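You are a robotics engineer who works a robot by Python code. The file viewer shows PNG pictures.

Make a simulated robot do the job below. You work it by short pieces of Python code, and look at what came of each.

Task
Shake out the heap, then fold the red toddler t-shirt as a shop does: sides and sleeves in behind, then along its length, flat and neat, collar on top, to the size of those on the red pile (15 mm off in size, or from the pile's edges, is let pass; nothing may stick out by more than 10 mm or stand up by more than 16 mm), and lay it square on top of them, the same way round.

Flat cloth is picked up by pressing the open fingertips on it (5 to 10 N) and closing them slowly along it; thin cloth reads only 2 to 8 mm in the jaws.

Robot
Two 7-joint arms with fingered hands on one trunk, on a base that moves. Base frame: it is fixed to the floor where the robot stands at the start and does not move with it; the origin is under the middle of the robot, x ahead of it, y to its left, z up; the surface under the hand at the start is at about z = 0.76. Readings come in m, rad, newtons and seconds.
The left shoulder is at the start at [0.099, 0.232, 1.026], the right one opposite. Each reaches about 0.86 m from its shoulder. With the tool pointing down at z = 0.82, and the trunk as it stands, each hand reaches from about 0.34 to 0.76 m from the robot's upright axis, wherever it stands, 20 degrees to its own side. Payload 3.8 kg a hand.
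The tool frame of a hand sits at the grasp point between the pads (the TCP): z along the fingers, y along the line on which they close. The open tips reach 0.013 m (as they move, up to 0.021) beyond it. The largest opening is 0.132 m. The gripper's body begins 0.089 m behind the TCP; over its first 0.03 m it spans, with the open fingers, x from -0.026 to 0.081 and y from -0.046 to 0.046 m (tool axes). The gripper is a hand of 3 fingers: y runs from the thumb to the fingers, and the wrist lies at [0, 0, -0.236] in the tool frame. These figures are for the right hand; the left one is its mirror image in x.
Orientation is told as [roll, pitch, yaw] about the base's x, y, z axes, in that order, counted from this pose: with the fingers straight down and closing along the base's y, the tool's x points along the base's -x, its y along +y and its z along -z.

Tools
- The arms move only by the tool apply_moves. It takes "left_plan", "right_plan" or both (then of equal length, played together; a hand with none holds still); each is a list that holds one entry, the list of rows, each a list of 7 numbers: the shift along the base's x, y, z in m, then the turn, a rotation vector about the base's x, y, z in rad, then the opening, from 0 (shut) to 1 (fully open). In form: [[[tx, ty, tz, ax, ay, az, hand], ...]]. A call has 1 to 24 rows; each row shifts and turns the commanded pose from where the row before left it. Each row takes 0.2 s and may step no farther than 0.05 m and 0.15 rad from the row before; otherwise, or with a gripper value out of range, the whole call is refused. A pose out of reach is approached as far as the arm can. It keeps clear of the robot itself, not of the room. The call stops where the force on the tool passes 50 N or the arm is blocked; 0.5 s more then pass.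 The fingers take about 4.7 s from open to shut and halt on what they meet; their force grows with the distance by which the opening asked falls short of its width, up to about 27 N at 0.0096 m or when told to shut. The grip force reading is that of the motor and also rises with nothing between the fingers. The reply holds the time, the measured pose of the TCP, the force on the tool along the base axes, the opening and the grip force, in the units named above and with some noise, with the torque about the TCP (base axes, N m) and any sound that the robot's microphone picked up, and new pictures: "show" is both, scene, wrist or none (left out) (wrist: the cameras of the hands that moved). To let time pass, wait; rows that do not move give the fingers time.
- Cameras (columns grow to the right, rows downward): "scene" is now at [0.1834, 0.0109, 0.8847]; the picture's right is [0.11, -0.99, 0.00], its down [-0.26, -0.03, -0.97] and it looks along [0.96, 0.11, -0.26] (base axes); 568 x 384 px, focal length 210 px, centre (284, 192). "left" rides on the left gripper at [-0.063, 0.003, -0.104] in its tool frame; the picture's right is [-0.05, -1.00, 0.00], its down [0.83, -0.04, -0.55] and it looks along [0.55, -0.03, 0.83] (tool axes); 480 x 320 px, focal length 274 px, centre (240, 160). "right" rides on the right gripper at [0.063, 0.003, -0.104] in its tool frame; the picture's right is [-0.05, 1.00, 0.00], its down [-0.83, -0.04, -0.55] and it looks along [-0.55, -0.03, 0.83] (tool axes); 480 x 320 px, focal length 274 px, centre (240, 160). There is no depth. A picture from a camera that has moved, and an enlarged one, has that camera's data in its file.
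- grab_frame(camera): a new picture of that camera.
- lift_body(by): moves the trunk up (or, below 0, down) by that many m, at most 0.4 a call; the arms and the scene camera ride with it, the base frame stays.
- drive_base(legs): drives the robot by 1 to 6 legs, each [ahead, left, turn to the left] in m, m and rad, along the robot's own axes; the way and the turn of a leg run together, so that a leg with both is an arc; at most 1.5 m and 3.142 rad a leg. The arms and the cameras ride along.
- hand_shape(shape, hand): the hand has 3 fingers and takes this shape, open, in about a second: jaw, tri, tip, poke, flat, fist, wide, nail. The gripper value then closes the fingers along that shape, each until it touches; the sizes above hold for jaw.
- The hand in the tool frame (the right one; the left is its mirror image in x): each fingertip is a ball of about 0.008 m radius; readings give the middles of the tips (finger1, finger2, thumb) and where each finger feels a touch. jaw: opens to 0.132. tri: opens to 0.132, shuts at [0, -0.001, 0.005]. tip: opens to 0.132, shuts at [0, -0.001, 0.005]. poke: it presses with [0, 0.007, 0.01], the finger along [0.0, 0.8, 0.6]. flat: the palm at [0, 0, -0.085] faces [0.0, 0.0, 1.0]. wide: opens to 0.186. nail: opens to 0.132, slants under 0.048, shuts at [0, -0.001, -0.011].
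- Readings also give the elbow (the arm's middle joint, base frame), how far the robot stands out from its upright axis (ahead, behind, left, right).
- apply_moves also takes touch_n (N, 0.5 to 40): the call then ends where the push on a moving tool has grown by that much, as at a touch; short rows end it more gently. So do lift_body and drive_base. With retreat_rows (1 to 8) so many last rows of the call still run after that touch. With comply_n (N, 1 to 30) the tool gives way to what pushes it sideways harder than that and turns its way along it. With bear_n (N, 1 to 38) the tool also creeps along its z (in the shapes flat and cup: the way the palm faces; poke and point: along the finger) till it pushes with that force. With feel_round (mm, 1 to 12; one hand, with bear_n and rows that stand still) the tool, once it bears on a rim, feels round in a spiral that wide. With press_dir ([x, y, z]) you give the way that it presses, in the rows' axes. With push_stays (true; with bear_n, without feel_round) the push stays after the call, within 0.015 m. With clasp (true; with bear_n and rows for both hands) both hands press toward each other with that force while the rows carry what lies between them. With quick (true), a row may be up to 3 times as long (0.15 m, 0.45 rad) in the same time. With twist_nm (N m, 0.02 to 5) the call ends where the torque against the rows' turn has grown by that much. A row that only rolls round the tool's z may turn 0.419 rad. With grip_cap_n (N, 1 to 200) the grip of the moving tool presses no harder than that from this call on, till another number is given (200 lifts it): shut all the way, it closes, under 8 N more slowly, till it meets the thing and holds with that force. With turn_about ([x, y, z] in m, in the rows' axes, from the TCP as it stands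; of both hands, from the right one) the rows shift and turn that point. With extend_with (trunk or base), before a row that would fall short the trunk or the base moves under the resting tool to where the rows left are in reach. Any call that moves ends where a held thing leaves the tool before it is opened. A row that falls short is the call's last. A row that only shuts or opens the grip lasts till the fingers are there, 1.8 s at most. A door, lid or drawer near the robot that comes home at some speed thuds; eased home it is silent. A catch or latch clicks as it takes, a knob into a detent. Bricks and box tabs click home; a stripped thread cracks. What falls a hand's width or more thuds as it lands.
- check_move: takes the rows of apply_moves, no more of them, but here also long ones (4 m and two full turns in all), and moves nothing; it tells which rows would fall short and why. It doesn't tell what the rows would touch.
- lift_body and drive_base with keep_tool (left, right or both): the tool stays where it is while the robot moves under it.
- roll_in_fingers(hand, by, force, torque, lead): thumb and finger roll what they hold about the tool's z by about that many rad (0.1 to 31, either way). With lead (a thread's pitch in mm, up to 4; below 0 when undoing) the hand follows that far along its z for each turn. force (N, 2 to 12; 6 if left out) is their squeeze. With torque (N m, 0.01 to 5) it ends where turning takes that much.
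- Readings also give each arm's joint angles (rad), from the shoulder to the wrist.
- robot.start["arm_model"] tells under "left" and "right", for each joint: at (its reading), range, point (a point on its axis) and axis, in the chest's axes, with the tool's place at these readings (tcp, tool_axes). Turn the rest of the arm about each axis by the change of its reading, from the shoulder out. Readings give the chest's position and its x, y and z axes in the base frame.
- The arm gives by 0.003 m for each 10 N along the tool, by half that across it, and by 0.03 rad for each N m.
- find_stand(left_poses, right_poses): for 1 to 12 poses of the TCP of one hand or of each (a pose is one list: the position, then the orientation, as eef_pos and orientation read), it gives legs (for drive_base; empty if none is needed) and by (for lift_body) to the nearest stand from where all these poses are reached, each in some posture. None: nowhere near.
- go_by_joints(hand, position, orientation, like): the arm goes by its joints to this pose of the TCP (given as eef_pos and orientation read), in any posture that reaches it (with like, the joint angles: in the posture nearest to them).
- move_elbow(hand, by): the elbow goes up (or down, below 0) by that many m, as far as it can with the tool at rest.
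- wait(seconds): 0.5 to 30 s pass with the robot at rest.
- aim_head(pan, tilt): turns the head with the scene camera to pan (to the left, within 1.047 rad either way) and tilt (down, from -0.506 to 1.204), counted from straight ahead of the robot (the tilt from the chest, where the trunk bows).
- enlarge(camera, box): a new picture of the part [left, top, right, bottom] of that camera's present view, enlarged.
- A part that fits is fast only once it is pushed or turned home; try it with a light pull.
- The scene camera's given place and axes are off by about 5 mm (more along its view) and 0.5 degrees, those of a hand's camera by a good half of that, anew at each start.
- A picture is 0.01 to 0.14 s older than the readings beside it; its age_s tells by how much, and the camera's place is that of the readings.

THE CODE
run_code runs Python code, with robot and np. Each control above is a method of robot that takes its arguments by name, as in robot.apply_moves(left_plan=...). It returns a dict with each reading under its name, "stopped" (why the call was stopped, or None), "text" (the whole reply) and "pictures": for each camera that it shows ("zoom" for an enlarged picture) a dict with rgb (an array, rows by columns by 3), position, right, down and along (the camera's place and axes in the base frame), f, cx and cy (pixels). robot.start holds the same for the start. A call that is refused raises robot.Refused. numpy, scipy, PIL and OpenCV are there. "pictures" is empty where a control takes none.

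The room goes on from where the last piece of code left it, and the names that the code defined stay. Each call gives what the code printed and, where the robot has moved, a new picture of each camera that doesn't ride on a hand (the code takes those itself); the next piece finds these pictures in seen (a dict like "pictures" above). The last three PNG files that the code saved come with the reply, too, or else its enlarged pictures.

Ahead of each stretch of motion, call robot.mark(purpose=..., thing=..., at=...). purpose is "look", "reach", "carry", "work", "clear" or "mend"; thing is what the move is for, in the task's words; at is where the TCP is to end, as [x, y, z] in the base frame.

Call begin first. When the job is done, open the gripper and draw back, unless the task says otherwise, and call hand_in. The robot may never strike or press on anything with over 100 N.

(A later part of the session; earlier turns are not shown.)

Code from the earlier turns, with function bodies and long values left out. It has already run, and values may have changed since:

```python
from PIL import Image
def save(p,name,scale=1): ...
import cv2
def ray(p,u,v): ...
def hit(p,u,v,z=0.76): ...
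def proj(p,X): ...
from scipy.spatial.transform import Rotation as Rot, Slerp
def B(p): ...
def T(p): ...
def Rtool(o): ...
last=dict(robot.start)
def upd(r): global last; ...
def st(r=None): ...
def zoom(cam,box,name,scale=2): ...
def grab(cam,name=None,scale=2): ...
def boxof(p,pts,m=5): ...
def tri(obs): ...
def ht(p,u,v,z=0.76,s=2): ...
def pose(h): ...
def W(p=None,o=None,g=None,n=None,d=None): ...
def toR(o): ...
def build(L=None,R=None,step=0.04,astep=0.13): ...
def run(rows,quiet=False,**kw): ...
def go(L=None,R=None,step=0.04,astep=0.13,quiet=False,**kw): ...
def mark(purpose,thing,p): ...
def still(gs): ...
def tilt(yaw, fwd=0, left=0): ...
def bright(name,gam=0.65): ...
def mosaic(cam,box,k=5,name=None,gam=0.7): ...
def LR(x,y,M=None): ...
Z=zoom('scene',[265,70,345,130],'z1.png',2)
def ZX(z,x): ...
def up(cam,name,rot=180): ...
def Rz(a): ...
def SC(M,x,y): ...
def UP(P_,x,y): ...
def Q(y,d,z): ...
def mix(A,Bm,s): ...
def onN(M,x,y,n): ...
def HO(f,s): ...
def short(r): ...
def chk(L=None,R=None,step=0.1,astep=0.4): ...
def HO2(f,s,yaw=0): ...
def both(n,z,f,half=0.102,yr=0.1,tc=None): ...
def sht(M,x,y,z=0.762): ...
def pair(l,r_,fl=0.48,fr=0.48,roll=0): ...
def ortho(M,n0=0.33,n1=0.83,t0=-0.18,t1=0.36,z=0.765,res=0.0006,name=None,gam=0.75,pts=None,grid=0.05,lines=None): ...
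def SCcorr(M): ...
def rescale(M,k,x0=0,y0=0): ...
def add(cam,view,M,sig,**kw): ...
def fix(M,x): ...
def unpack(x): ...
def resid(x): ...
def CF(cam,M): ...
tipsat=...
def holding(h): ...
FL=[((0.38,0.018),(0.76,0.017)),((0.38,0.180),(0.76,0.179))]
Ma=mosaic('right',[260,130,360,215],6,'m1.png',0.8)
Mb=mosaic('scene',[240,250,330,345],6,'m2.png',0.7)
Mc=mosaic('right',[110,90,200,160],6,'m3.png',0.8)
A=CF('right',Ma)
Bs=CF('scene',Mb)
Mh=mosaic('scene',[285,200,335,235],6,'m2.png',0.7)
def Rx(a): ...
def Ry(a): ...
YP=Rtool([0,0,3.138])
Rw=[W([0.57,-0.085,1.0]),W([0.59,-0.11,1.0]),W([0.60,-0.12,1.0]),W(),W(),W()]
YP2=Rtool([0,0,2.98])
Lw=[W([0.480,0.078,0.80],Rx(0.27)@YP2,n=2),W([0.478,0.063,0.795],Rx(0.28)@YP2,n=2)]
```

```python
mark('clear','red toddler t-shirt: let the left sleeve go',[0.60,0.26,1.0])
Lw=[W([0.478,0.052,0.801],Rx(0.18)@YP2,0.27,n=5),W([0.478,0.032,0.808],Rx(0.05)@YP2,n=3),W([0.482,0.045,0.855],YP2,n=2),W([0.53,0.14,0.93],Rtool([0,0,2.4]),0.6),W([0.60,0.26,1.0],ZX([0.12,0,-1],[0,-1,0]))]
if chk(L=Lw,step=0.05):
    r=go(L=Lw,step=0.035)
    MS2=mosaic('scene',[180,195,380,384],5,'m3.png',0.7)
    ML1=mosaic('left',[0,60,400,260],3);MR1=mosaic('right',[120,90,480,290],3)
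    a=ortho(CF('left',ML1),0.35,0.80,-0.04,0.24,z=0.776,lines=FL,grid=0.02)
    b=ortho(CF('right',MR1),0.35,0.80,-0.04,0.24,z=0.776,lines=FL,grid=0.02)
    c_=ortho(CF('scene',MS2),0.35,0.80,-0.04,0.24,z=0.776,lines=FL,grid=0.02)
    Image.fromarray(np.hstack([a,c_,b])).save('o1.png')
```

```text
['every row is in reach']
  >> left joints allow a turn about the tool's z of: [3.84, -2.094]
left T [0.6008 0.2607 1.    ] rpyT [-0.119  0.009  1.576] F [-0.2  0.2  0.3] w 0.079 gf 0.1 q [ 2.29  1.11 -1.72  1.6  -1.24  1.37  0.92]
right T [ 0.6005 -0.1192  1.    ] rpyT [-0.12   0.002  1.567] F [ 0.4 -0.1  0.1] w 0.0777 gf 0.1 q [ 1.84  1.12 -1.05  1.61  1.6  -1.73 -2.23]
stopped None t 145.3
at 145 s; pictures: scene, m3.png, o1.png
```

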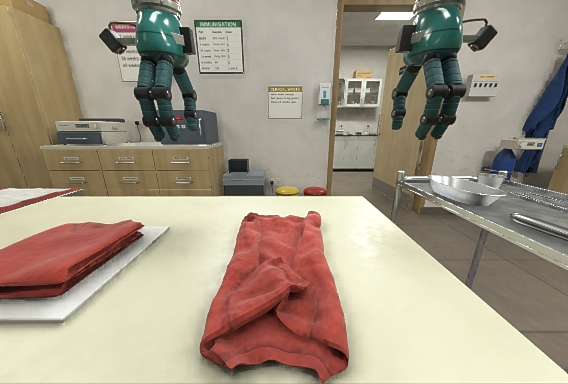

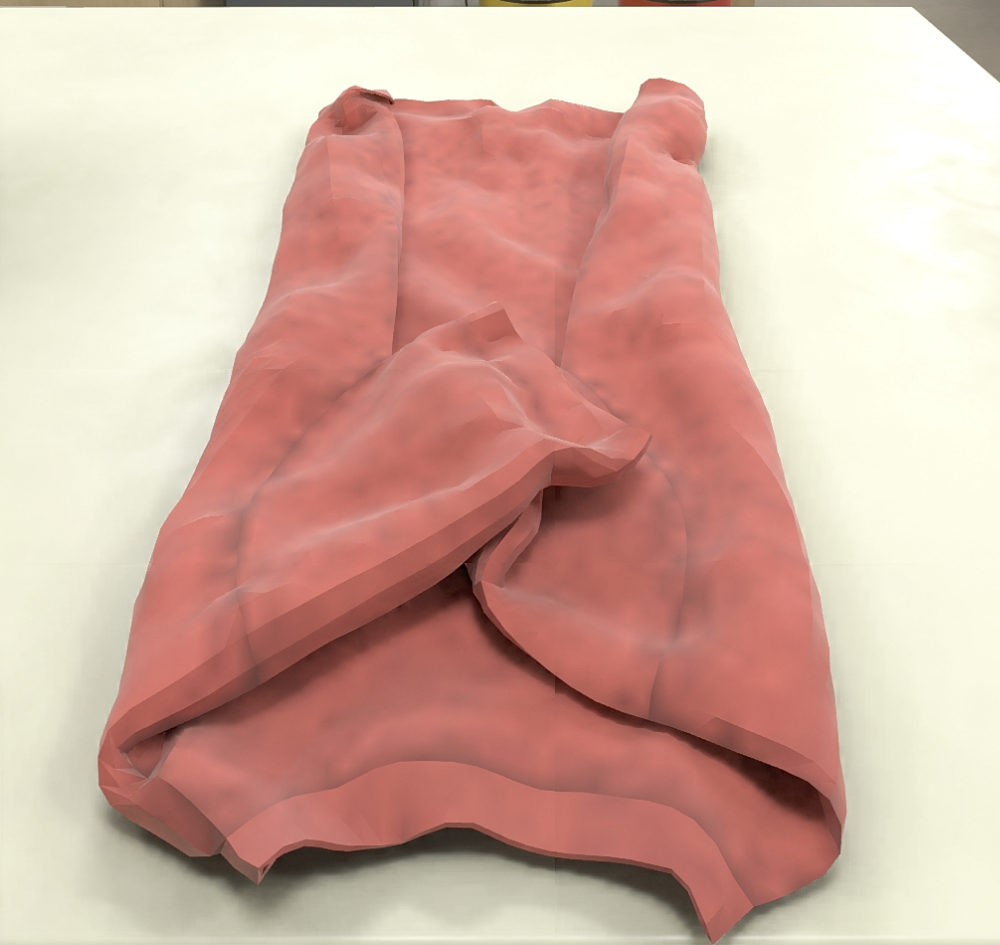

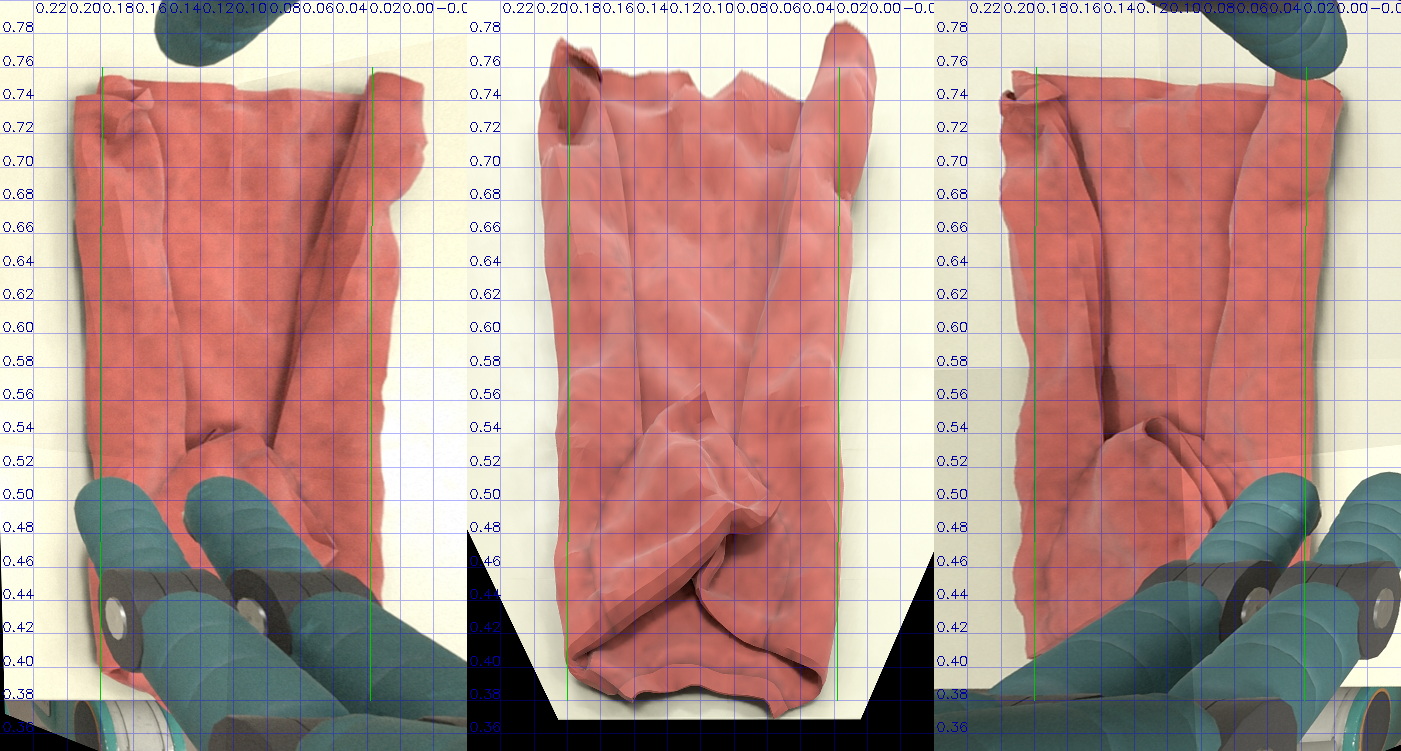

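```python
mark('reach','red toddler t-shirt: hem corners',[0.68,-0.12,1.0])
r=upd(robot.drive_base(legs=[[0.08,0.008,0.0]]));st();print(last['robot x, y, heading'],T([*last['robot x, y, heading'][:2],0]))
def cbox(cam,n0,n1,t0,t1,z0=0.765,z1=0.80,m=4):
    P_=CF(cam,grab(cam));return boxof(P_,[[n,t,z] for n in(n0,n1) for t in(t0,t1) for z in(z0,z1)],m)
ML1=mosaic('left',cbox('left',0.62,0.77,-0.01,0.21),5,'m1.png',0.8)
MR1=mosaic('right',cbox('right',0.62,0.77,-0.01,0.21),5,'m2.png',0.8)
MS2=mosaic('scene',cbox('scene',0.45,0.77,-0.01,0.21),4,'m3.png',0.7)
```

```text
left T [0.683  0.268  0.9992] rpyT [-0.117  0.007  1.577] F [0.5 0.6 0.4] w 0.079 gf 0.0 q [ 2.29  1.11 -1.72  1.6  -1.24  1.37  0.92]
right T [ 0.6827 -0.1117  0.9992] rpyT [-0.118  0.001  1.567] F [ 0.5 -0.  -0.1] w 0.0777 gf 0.0 q [ 1.84  1.12 -1.05  1.61  1.6  -1.73 -2.23]
stopped None t 146.7
[0.1326, 0.0702, -0.196] [0.117 0.094 0.   ]
at 147 s; pictures: scene, m1.png, m2.png, m3.png
```

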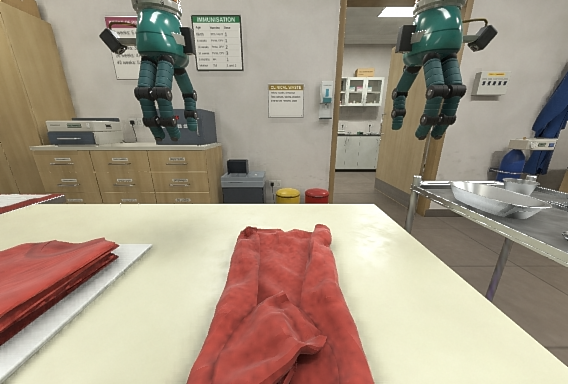

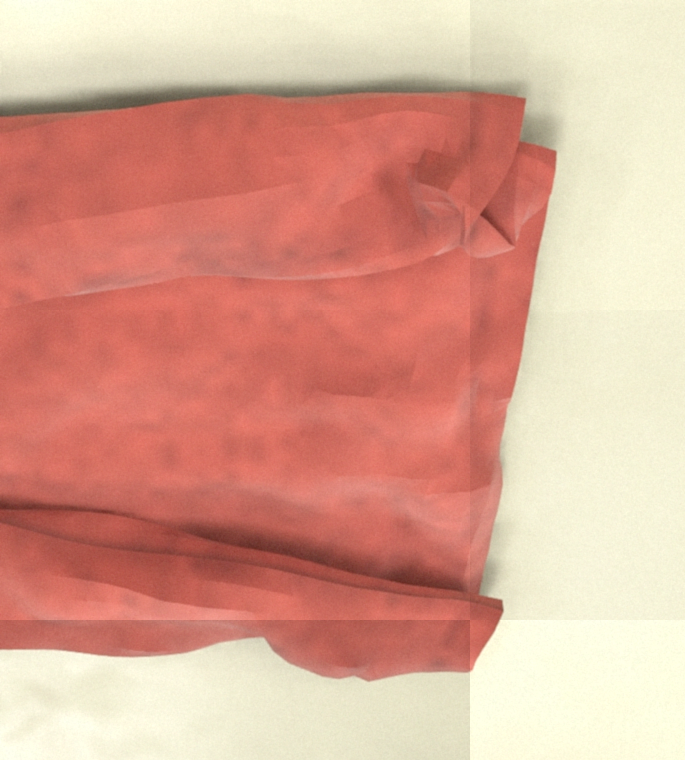

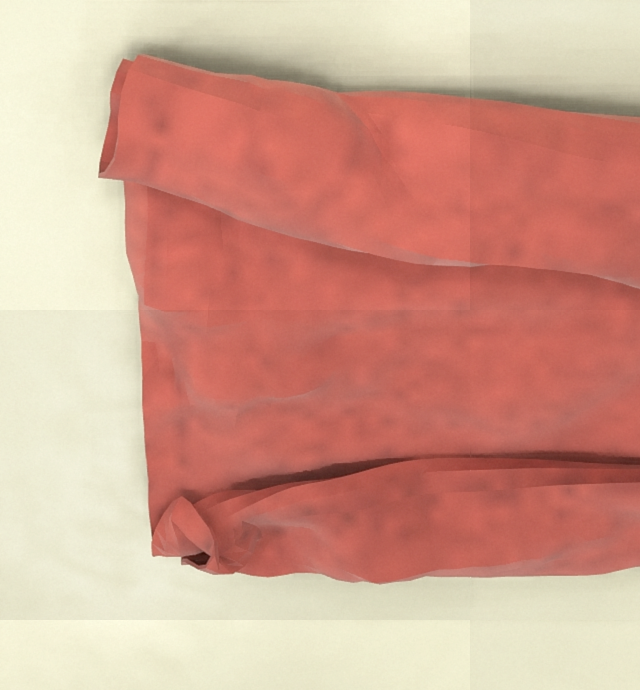

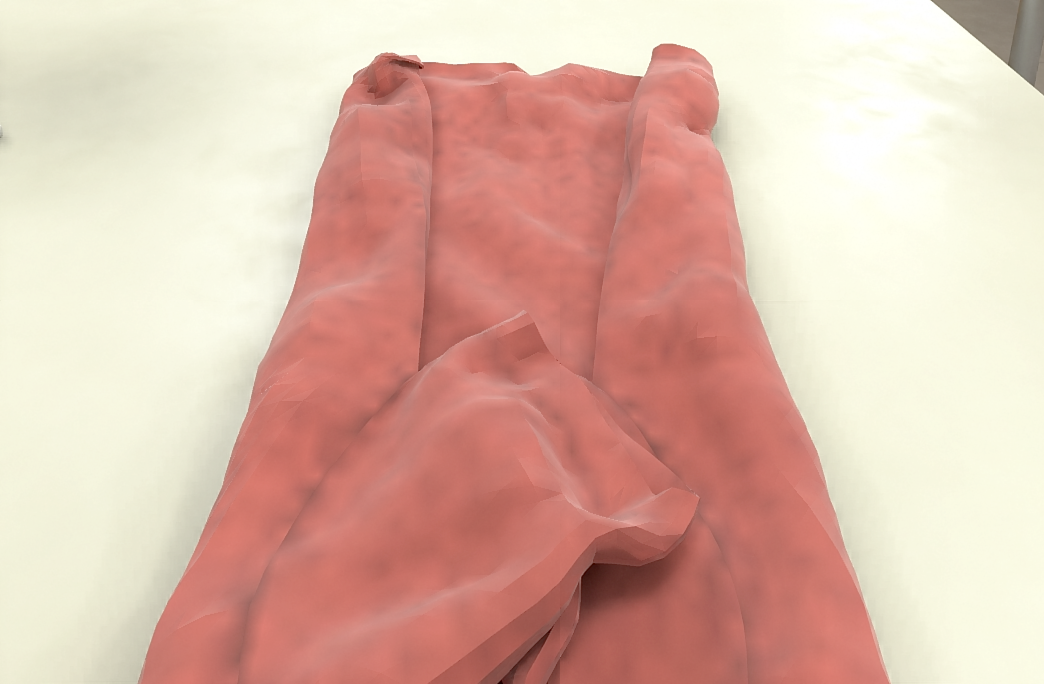

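```python
from scipy import ndimage as ndi
import matplotlib; matplotlib.use('Agg'); import matplotlib.pyplot as plt
def rect(M,ns,ts,z,img):
    Tn,Tt=np.meshgrid(ns,ts,indexing='ij');X=B(np.stack([Tn,Tt,np.full_like(Tn,z)],-1))
    uv=proj(M,X).astype(np.float32)-0.5
    return cv2.remap(img,uv[...,0],uv[...,1],cv2.INTER_LINEAR)
def feat(M):
    im=M['rgb'].astype(np.float32);g=np.log(cv2.GaussianBlur(im.sum(2),(0,0),1.5)+10)
    red=((im[...,0]>1.35*im[...,1])&(im[...,0]>1.35*im[...,2])).astype(np.float32)
    return g,red
def sweep(A,Bm,box,zs=np.arange(0.762,0.812,0.001),res=0.0007,win=7,dn=None):
    ns=np.arange(box[1],box[0],-res);ts=np.arange(box[3],box[2],-res)
    (ga,ra),(gb,rb)=feat(A),feat(Bm)
    def vol(dn,zs):
        V=[];Mk=[]
        for z in zs:
            ims=[]
            for M,g,rd,d in((A,ga,ra,dn/2),(Bm,gb,rb,-dn/2)):
                I=rect(M,ns+d,ts,z,g);m=rect(M,ns+d,ts,z,rd)
                I=(I-cv2.GaussianBlur(I*m,(0,0),6)/(cv2.GaussianBlur(m,(0,0),6)+1e-3))*m;ims.append((np.tanh(I/0.03),m))
            (a,ma),(b,mb)=ims;bl=lambda x:cv2.GaussianBlur(x,(0,0),win)
            V.append(bl(a*b)/np.sqrt(bl(a*a)*bl(b*b)+1e-5)*(ma*mb>0.5));Mk.append(ma*mb>0.5)
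        return np.array(V),np.array(Mk)
    if dn is None:
        sc={d:vol(d,zs[::2])[0].max(0).mean() for d in np.arange(-0.008,0.0081,0.001)};dn=max(sc,key=sc.get);print('dn',round(dn,4))
    V,Mk=vol(dn,zs);Z=zs[V.argmax(0)];C=V.max(0)
    return ns,ts,Z,C
def showZ(ns,ts,Z,C,name,thr=0.45,lo=0.765,hi=0.805):
    plt.figure(figsize=(11,8));plt.imshow(np.where(C>thr,Z,np.nan),extent=[ts[0],ts[-1],ns[-1],ns[0]],cmap='turbo',vmin=lo,vmax=hi);plt.colorbar();plt.grid(alpha=.3);plt.tight_layout();plt.savefig(name,dpi=85);plt.close()
A=CF('left',ML1);Bm=CF('right',MR1)
ns,ts,Z,C=sweep(A,Bm,[0.61,0.77,-0.02,0.22]);showZ(ns,ts,Z,C,'h1.png')
print('R corner',tri([(A,502,600),(Bm,99,177)]))
print('L knob',tri([(A,514,245),(Bm,170,497)]))
print('L inner hem',tri([(A,556,152),(Bm,152,555)]))
print('L outer hem',tri([(A,525,99),(Bm,182,560)]))
a=ortho(A,0.61,0.78,0.10,0.22,0.78,0.0003,grid=0.01);b=ortho(Bm,0.61,0.78,-0.02,0.10,0.782,0.0003,grid=0.01)
Image.fromarray(np.hstack([a,b])).save('o1.png')
```

```text
Traceback (most recent call last):
  File "code70", line 3, in <module>
    import matplotlib; matplotlib.use('Agg'); import matplotlib.pyplot as plt
    ^^^^^^^^^^^^^^^^^
ModuleNotFoundError: No module named 'matplotlib'
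at 147 s; pictures: none, as the robot has not moved
```

```python
def rect(M,ns,ts,z,img):
    Tn,Tt=np.meshgrid(ns,ts,indexing='ij');X=B(np.stack([Tn,Tt,np.full_like(Tn,z)],-1))
    uv=proj(M,X).astype(np.float32)-0.5
    return cv2.remap(img,uv[...,0],uv[...,1],cv2.INTER_LINEAR)
def feat(M):
    im=M['rgb'].astype(np.float32);g=np.log(cv2.GaussianBlur(im.sum(2),(0,0),1.5)+10)
    red=((im[...,0]>1.35*im[...,1])&(im[...,0]>1.35*im[...,2])).astype(np.float32)
    return g,red
def sweep(A,Bm,box,zs=np.arange(0.762,0.812,0.001),res=0.0007,win=7,dn=None,axis=0):
    ns=np.arange(box[1],box[0],-res);ts=np.arange(box[3],box[2],-res)
    (ga,ra),(gb,rb)=feat(A),feat(Bm)
    def vol(dn,zs):
        V=[]
        for z in zs:
            ims=[]
            for M,g,rd,d in((A,ga,ra,dn/2),(Bm,gb,rb,-dn/2)):
                a_,b_=(ns+d,ts) if axis==0 else (ns,ts+d)
                I=rect(M,a_,b_,z,g);m=rect(M,a_,b_,z,rd)
                I=(I-cv2.GaussianBlur(I*m,(0,0),6)/(cv2.GaussianBlur(m,(0,0),6)+1e-3))*m;ims.append((np.tanh(I/0.03),m))
            (a,ma),(b,mb)=ims;bl=lambda x:cv2.GaussianBlur(x,(0,0),win)
            V.append(bl(a*b)/np.sqrt(bl(a*a)*bl(b*b)+1e-5)*(ma*mb>0.5))
        return np.array(V)
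    if dn is None:
        sc={d:vol(d,zs[::2]).max(0).mean() for d in np.arange(-0.008,0.0081,0.001)};dn=max(sc,key=sc.get);print('dn',round(dn,4))
    V=vol(dn,zs);return ns,ts,zs[V.argmax(0)],V.max(0)
def showZ(ns,ts,Z,C,name,thr=0.45,lo=0.765,hi=0.805,k=3,every=0.02):
    im=cv2.applyColorMap((np.clip((Z-lo)/(hi-lo),0,1)*255).astype(np.uint8),cv2.COLORMAP_TURBO)[...,::-1].copy();im[C<thr]=235
    im=cv2.resize(im,None,fx=k,fy=k,interpolation=cv2.INTER_NEAREST);res=ns[0]-ns[1]
    for n in np.arange(np.ceil(ns[-1]/every)*every,ns[0],every):
        i=int((ns[0]-n)/res);cv2.putText(im,'%.2f'%n,(0,i*k+4),0,0.45,(0,0,0),1)
        for t in np.arange(np.ceil(ts[-1]/every)*every,ts[0],every):
            j=int((ts[0]-t)/res);cv2.putText(im,'%.2f'%t,(j*k-14,12),0,0.45,(0,0,0),1)
            if i<Z.shape[0] and j<Z.shape[1] and C[i,j]>thr: cv2.circle(im,(j*k,i*k),2,(0,0,0),-1);cv2.putText(im,'%d'%round(Z[i,j]*1000),(j*k+3,i*k-3),0,0.42,(0,0,0),1)
    Image.fromarray(im).save(name)
A=CF('left',ML1);Bm=CF('right',MR1)
ns,ts,Z,C=sweep(A,Bm,[0.61,0.77,-0.02,0.22]);showZ(ns,ts,Z,C,'h1.png')
print('R corner',tri([(A,502,600),(Bm,99,177)]))
print('L knob',tri([(A,514,245),(Bm,170,497)]))
print('L inner hem',tri([(A,556,152),(Bm,152,555)]))
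print('L outer hem',tri([(A,525,99),(Bm,182,560)]))
a=ortho(A,0.61,0.78,0.10,0.22,0.78,0.0003,grid=0.02);b=ortho(Bm,0.61,0.78,-0.02,0.10,0.782,0.0003,grid=0.02)
Image.fromarray(np.hstack([a,b])).save('o1.png')
```

```text
dn -0.005
R corner (array([0.7535, 0.0281, 0.7855]), array([0.0024, 0.0024]))
L knob (array([0.7444, 0.156 , 0.7826]), array([0.0019, 0.0019]))
L inner hem (array([0.7526, 0.1836, 0.7833]), array([0.0021, 0.0021]))
L outer hem (array([0.7445, 0.1947, 0.7751]), array([0.0018, 0.0018]))
at 147 s; pictures: h1.png, o1.png
```

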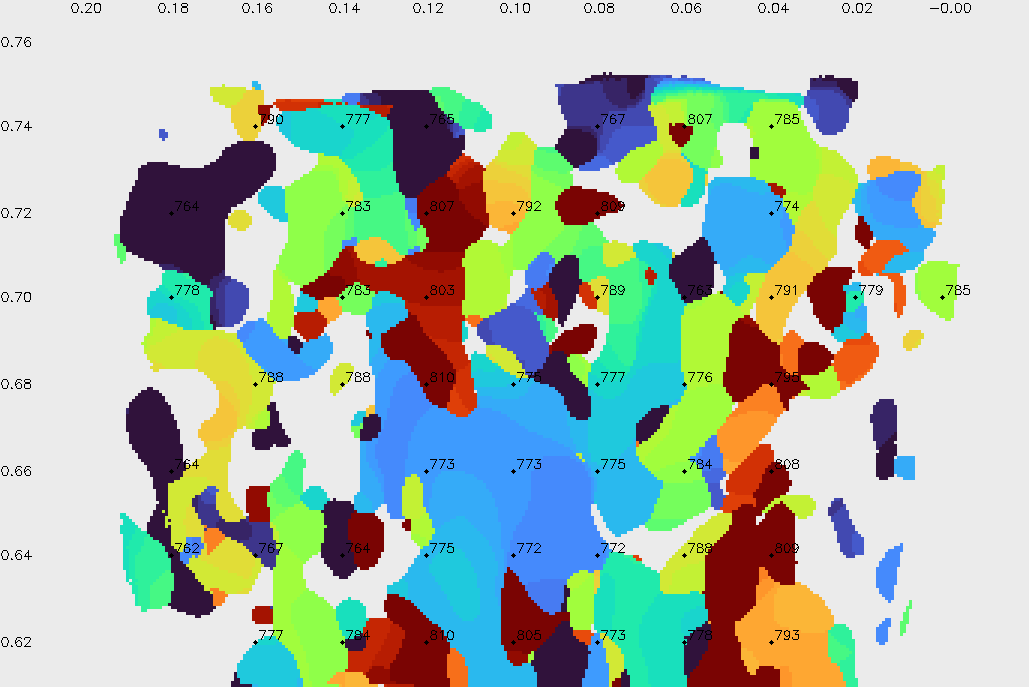

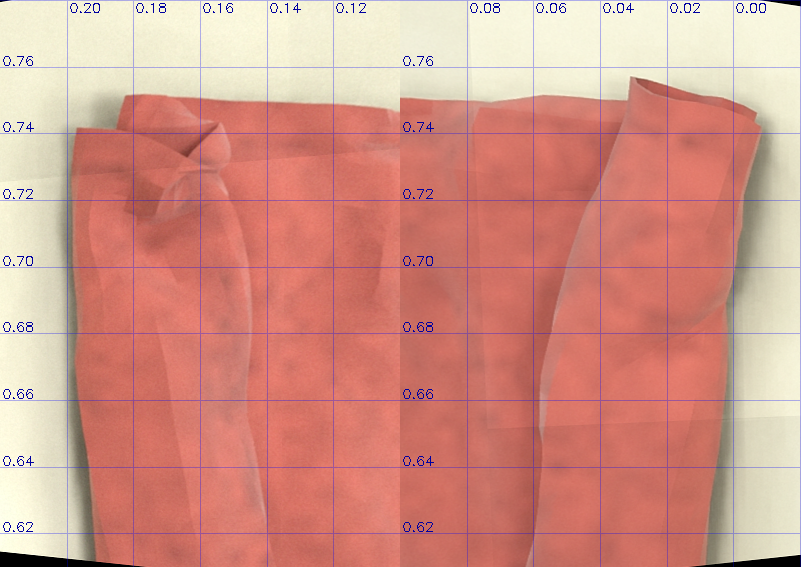

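```python
g1=np.array([0.728,0.037])
Rw=[W([0.715,-0.01,0.89],Rtool([0,0,0.6]),0.27),W([*g1,0.82],Rtool([0,0,0]))]
if chk(R=Rw+[W([*g1,0.778]),W([0.728,0.075,0.785],Rx(-0.1)@Rtool([0,0,0]))],step=0.05):
    mark('reach','red toddler t-shirt: right hem flap',[*g1,0.78])
    r=go(R=Rw,step=0.035)
    PR=up('right','r.png',0)
    ortho(CF('right',PR),0.66,0.79,-0.03,0.10,0.781,0.0002,name='o1.png',pts=tipsat('right',0),grid=0.02)
```

```text
['every row is in reach']
  >> right joints allow a turn about the tool's z of: [3.665, -2.269]
left T [0.6824 0.2679 1.0002] rpyT [-0.119  0.007  1.577] F [-0.  -0.5  0. ] w 0.079 gf 0.1 q [ 2.29  1.11 -1.72  1.6  -1.24  1.37  0.92]
right T [0.7269 0.0369 0.8206] rpyT [-0.003  0.002 -0.002] F [ 0.4 -0.2 -0.2] w 0.0357 gf 0.0 q [ 1.73  0.54 -1.18  1.06  1.4  -1.55 -0.7 ]
stopped None t 149.7
at 150 s; pictures: scene, r.png, o1.png
```

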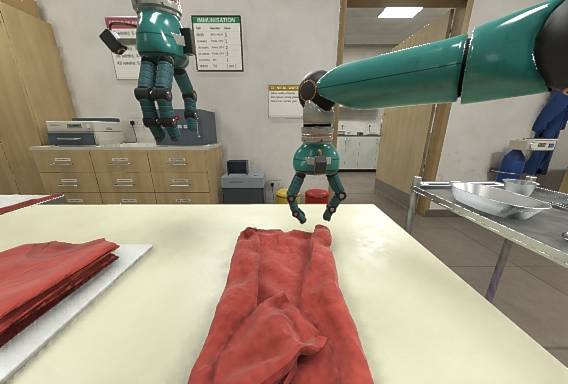

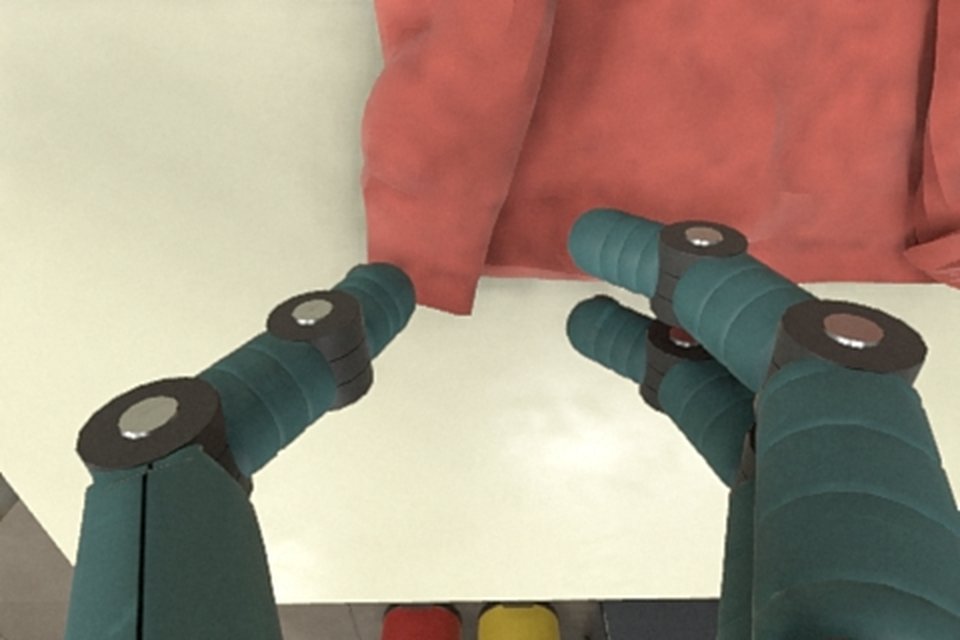

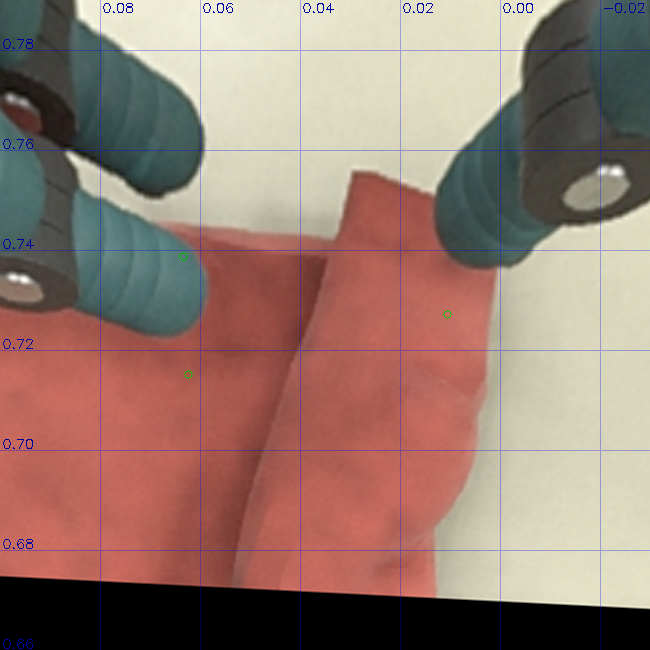

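```python
g1=np.array([0.726,0.041])
r=go(R=[W([*g1,0.79],n=2)],quiet=True)
r=go(R=[W([*g1,0.774])],step=0.002,touch_n=1.5)
PR=up('right','r1.png',0)
MS2=mosaic('scene',[275,195,365,255],6,'m3.png',0.7)
```

```text
>> right joints allow a turn about the tool's z of: [3.84, -2.269]
  >> right joints allow a turn about the tool's z of: [3.84, -2.269] | stopped in row 8 (right hand): the force on the tool changed by as much as was asked; the commanded pose now lies on the row's line, as far along as the tool got
left T [0.682  0.2679 0.9992] rpyT [-0.119  0.007  1.577] F [-0.1 -0.   0.1] w 0.079 gf 0.1 q [ 2.3   1.11 -1.72  1.6  -1.24  1.37  0.92]
right T [0.7266 0.0417 0.7785] rpyT [-0.003  0.    -0.   ] F [0.5 0.3 1.5] w 0.0342 gf 0.0 q [ 1.69  0.5  -1.23  1.01  1.38 -1.47 -0.72]
stopped stopped in row 8 (right hand): the force on the tool changed by as much as was asked; the commanded pose now lies on the row's line, as far along as the tool got t 152.7
at 153 s; pictures: scene, r1.png, m3.png
```

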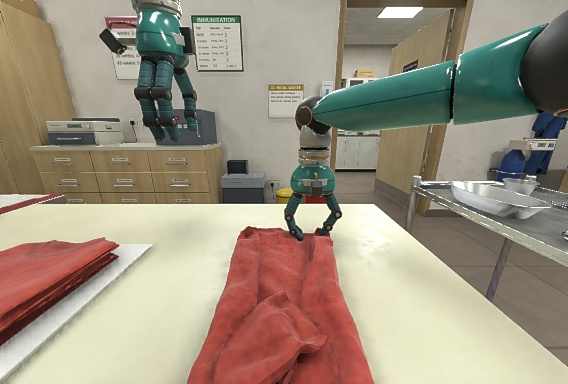

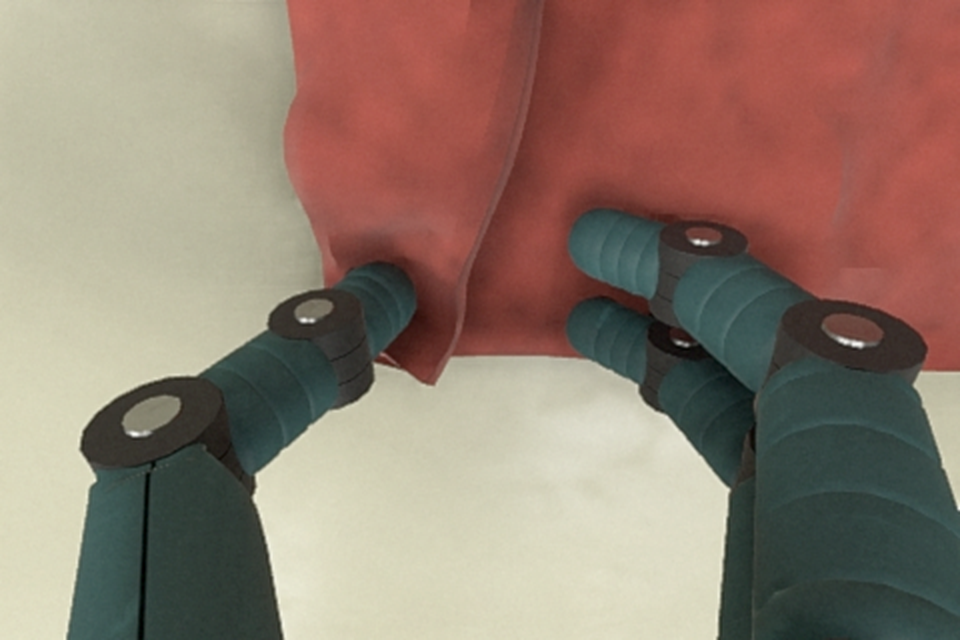

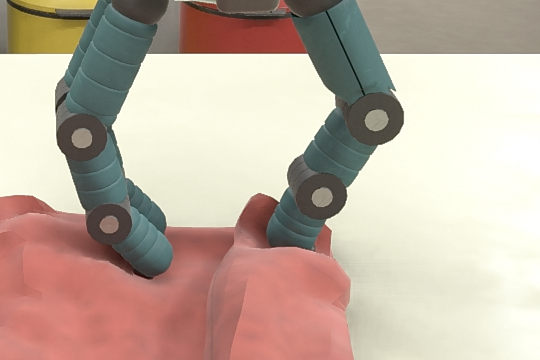

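```python
p,Rm=pose('right');Rg=Rx(0.08)@Rtool([0,0,0])
Rw=[W(p+[0,-0.001,0.003],Rg,n=2)]+[W(p+[0,-0.001-0.015*k/6,0.003-0.0015*k/6],None,max(0,0.27*(1-k/6))) for k in range(1,7)]
mark('work','red toddler t-shirt: pinch the right flap edge',Rw[-1]['p'])
r=go(R=Rw,quiet=True);r=run({'right':still([0])});print(holding('right'))
PR=up('right','r1.png',0)
MS2=mosaic('scene',[275,195,365,255],6,'m3.png',0.7)
```

```text
>> right joints allow a turn about the tool's z of: [3.84, -2.269]
  >> right joints allow a turn about the tool's z of: [3.84, -2.269]
left T [0.682  0.2679 0.9992] rpyT [-0.119  0.007  1.577] F [-0.4  0.3  0. ] w 0.079 gf 0.0 q [ 2.3   1.11 -1.72  1.6  -1.24  1.37  0.92]
right T [0.7259 0.0248 0.78  ] rpyT [0.077 0.    0.   ] F [0.4 0.3 0.3] w 0.0069 gf 26.9 q [ 1.64  0.59 -1.18  1.1   1.41 -1.43 -0.74]
stopped None t 155.5
(-0.0041, 0.0109)
at 156 s; pictures: scene, r1.png, m3.png
```

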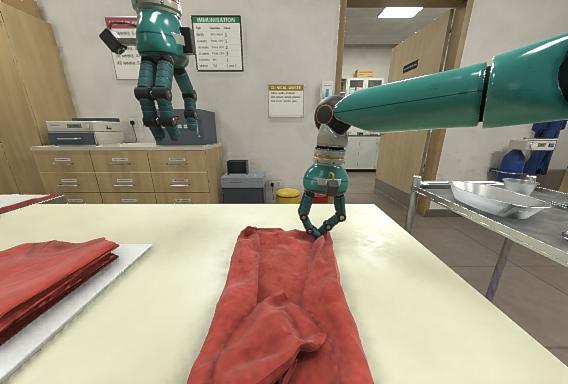

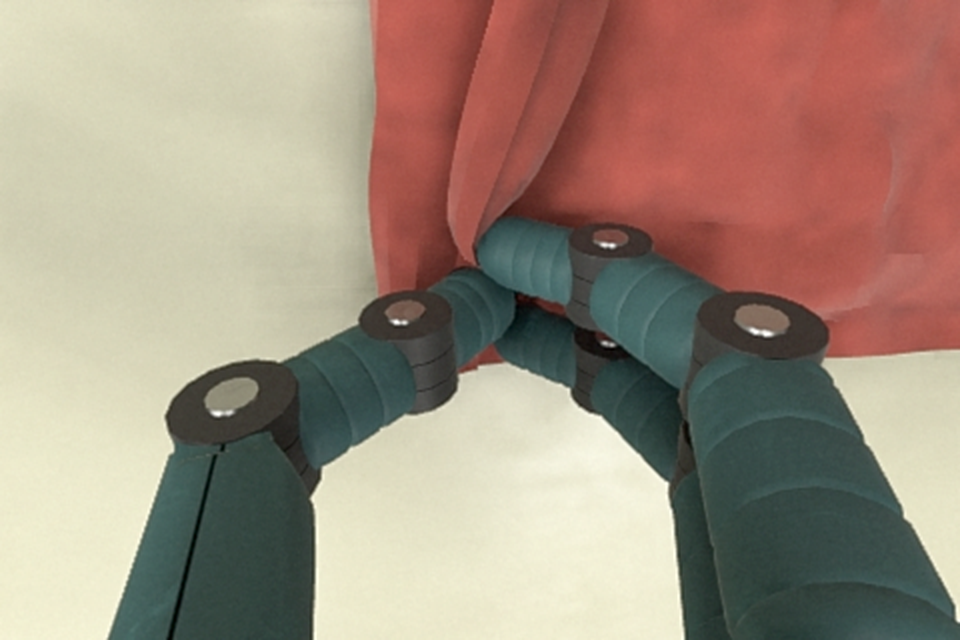

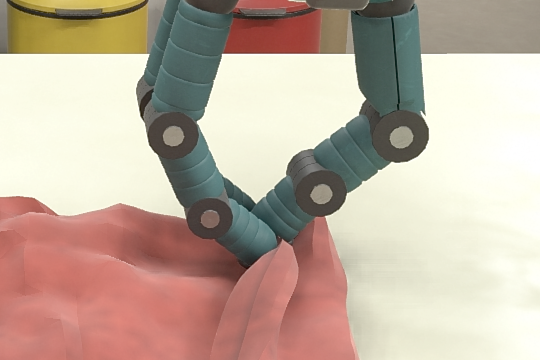

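```python
mark('work','red toddler t-shirt: draw the right side in at the hem',[0.726,0.068,0.788])
r=go(R=[W([0.726,0.031,0.792],Rtool([0,0,0]),n=2),W([0.726,0.05,0.795],Rx(-0.06)@Rtool([0,0,0]),n=2),W([0.726,0.066,0.791],Rx(-0.1)@Rtool([0,0,0]),n=2)]);print(holding('right'))
PR=up('right','r1.png',0)
MS2=mosaic('scene',[200,195,380,384],4,'m3.png',0.7);PL=grab('left')
a=ortho(CF('scene',MS2),0.48,0.80,-0.04,0.24,z=0.775,lines=FL,grid=0.02)
b=ortho(CF('left',PL),0.48,0.80,-0.04,0.24,z=0.775,lines=FL,grid=0.02)
Image.fromarray(np.hstack([a,b])).save('o1.png')
```

```text
>> right joints allow a turn about the tool's z of: [3.665, -2.269]
left T [0.682  0.2679 0.9992] rpyT [-0.119  0.007  1.577] F [ 0.1  0.1 -0.1] w 0.079 gf 0.0 q [ 2.3   1.11 -1.72  1.6  -1.24  1.37  0.92]
right T [0.7262 0.0657 0.7914] rpyT [-0.099 -0.003  0.001] F [ 0.4 -0.3 -0.2] w 0.0069 gf 27.1 q [ 1.76  0.38 -1.25  0.89  1.35 -1.55 -0.7 ]
stopped None t 157.2
(-0.0041, 0.0109)
at 157 s; pictures: scene, r1.png, m3.png, o1.png
```

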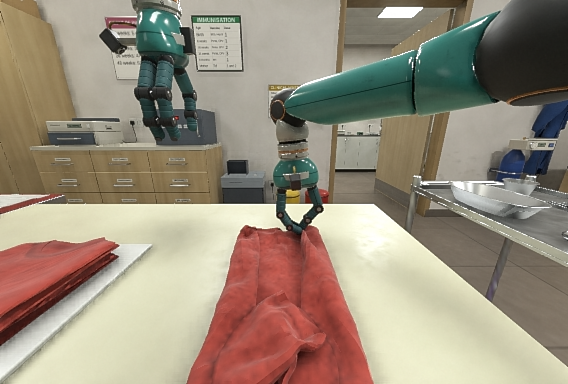

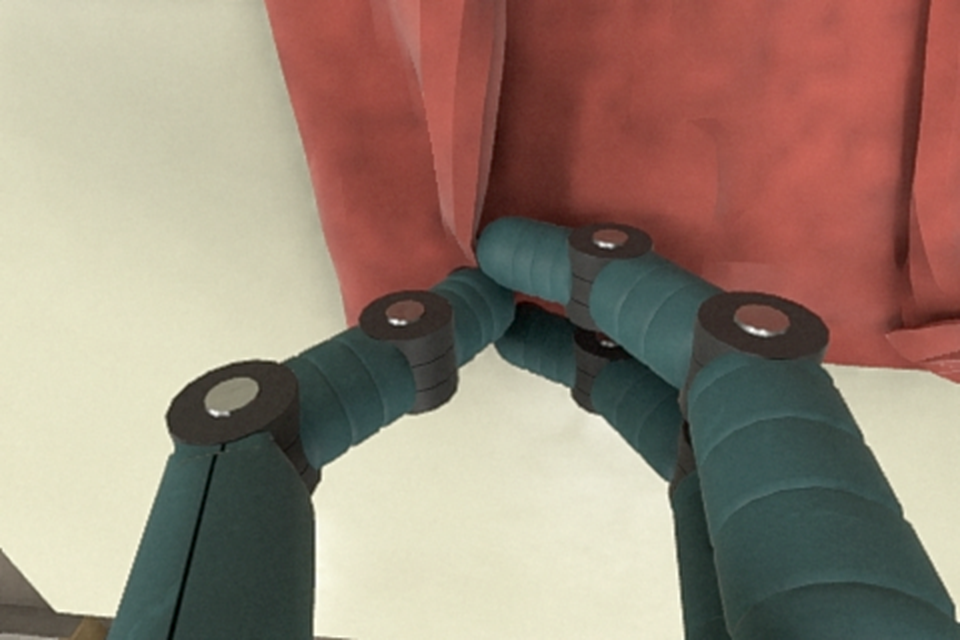

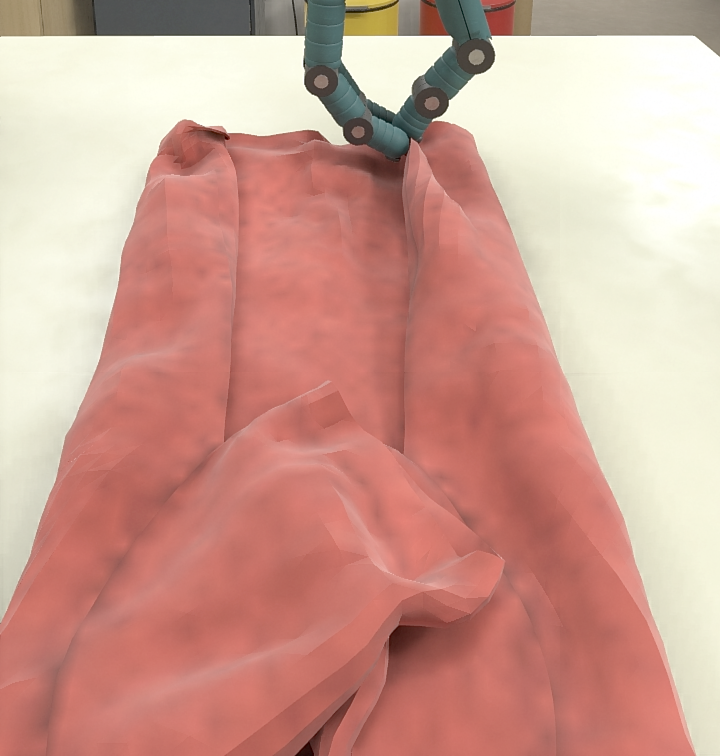

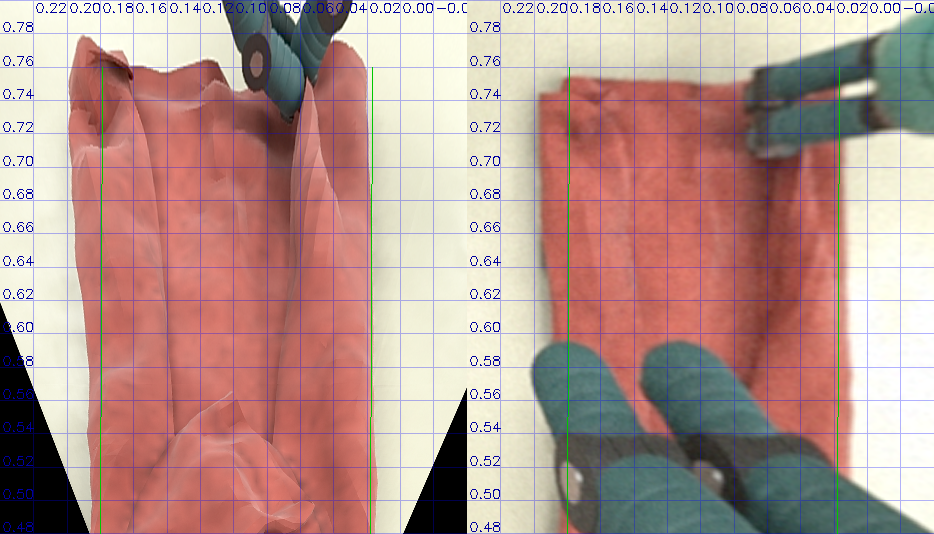

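```python
r=go(R=[W([0.726,0.074,0.786],Rx(-0.12)@Rtool([0,0,0]),n=2)],quiet=True)
mark('clear','red toddler t-shirt: let the right flap go',[0.72,-0.08,0.93])
r=go(R=[W([0.726,0.081,0.789],Rx(-0.05)@Rtool([0,0,0]),0.15,n=3),W([0.726,0.088,0.80],Rtool([0,0,0]),n=2),W([0.725,0.07,0.835],n=1)],quiet=True)
g2=np.array([0.705,0.153])
YL=Rtool([0,0,3.0])
Rw=[W([0.71,-0.03,0.90],Rtool([0,0,0.7]),0.4),W([0.69,-0.08,0.95],ZX([0.0,0,-1],[0,-1,0]))]
Lw=[W([0.69,0.22,0.91],Rtool([0,0,2.3]),0.27),W([*g2,0.82],YL)]
if chk(L=Lw+[W([*g2,0.778]),W([0.71,0.12,0.785],Rx(0.1)@YL)],R=Rw+[W(),W()],step=0.05):
    mark('reach','red toddler t-shirt: left hem flap',[*g2,0.78])
    r=go(L=Lw,R=Rw,step=0.035)
    PL=up('left','l.png',0);PR=up('right','r.png',0)
    ortho(CF('left',PL),0.64,0.77,0.09,0.22,0.78,0.0002,name='o1.png',pts=tipsat('left',0),grid=0.02)
```

```text
>> right joints allow a turn about the tool's z of: [3.84, -2.269]
  >> right joints allow a turn about the tool's z of: [3.665, -2.269]
['every row is in reach']
  >> left joints allow a turn about the tool's z of: [5.411, -0.698] | right joints allow a turn about the tool's z of: [5.236, -0.698]
left T [0.7054 0.1529 0.8197] rpyT [0.    0.    3.003] F [0.1 0.4 0.3] w 0.0357 gf 0.0 q [ 2.09  0.61 -1.9   1.22 -1.16  1.13  2.35]
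right T [ 0.69   -0.0797  0.9501] rpyT [0.002 0.    1.569] F [ 0.3 -0.  -0.3] w 0.0527 gf 0.0 q [ 1.8   0.96 -1.08  1.45  1.58 -1.74 -2.25]
stopped None t 162.8
at 163 s; pictures: scene, l.png, r.png, o1.png
```

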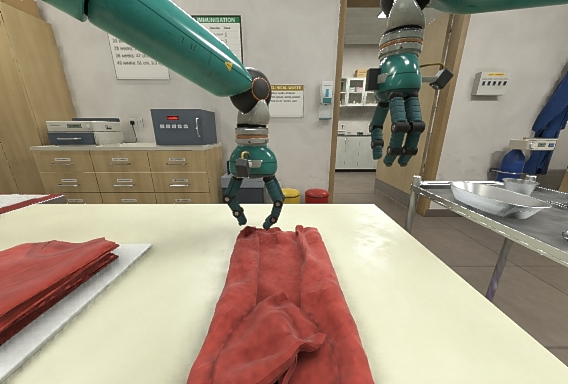

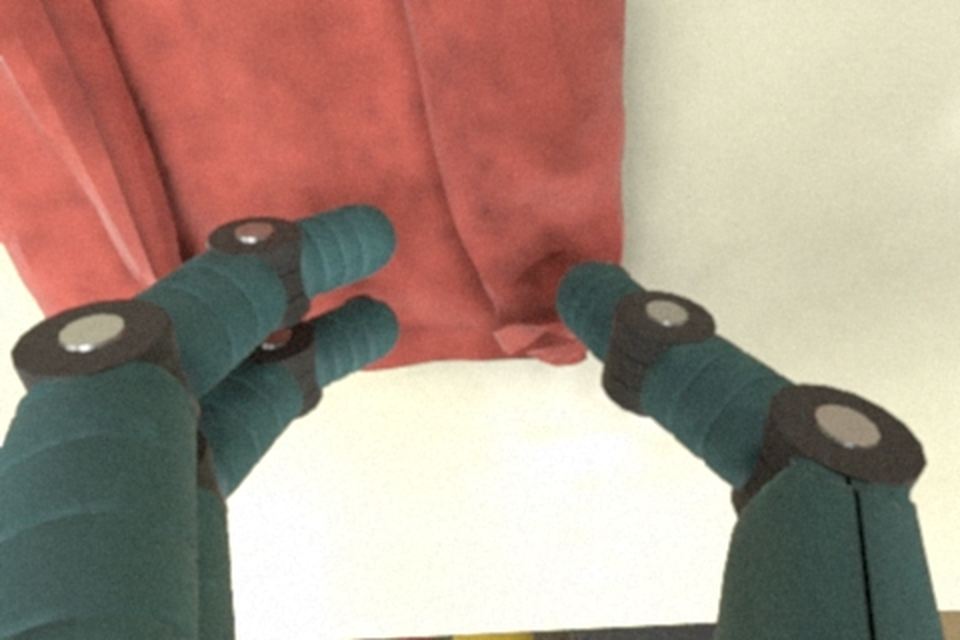

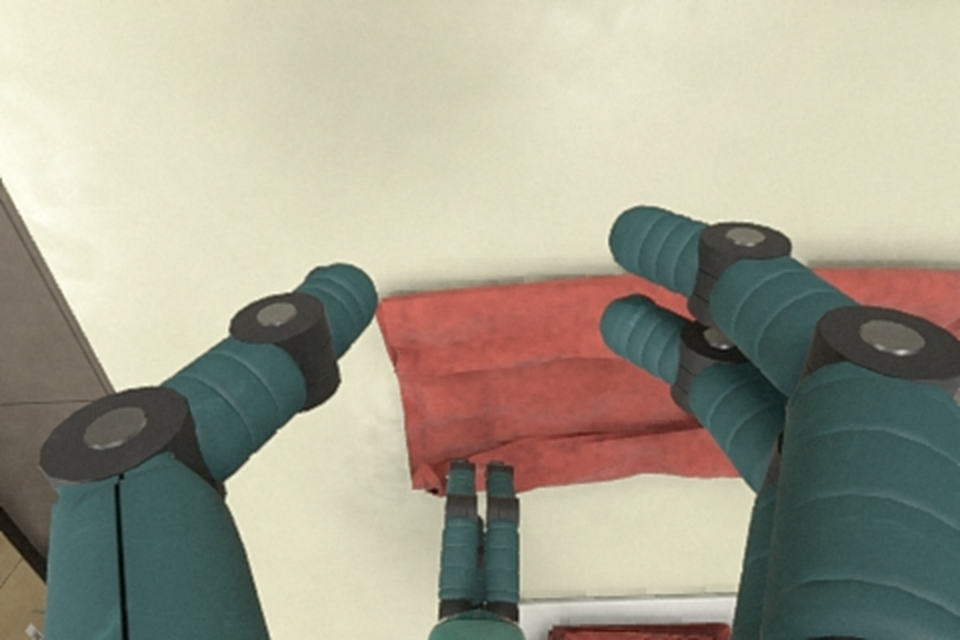

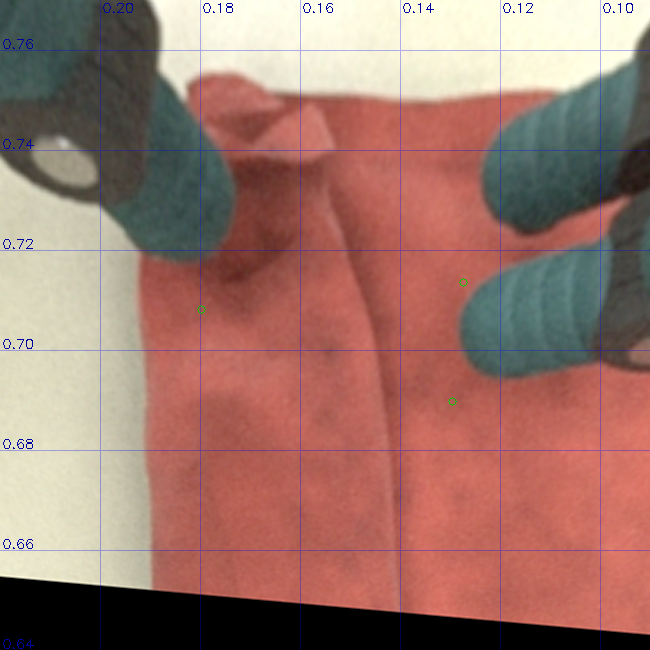

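```python
g2=np.array([0.706,0.145]);YL=Rtool([0,0,3.08])
r=go(L=[W([*g2,0.787],YL,n=3)],quiet=True)
r=go(L=[W([*g2,0.773])],step=0.002,touch_n=1.5)
PL=up('left','l.png',0)
MS2=mosaic('scene',[205,195,295,255],6,'m3.png',0.7)
```

```text
>> left joints allow a turn about the tool's z of: [5.411, -0.873]
  >> left joints allow a turn about the tool's z of: [5.411, -0.873] | stopped in row 6 (left hand): the force on the tool changed by as much as was asked; the commanded pose now lies on the row's line, as far along as the tool got
left T [0.706  0.145  0.7805] rpyT [ 0.    -0.002  3.077] F [-0.2  0.3  1.5] w 0.0357 gf 0.2 q [ 2.03  0.55 -1.92  1.15 -1.18  1.09  2.41]
right T [ 0.6897 -0.0797  0.9501] rpyT [0.002 0.002 1.567] F [ 0.4 -0.1 -0.2] w 0.0527 gf 0.1 q [ 1.8   0.96 -1.08  1.45  1.58 -1.74 -2.25]
stopped stopped in row 6 (left hand): the force on the tool changed by as much as was asked; the commanded pose now lies on the row's line, as far along as the tool got t 165.6
at 166 s; pictures: scene, l.png, m3.png
```

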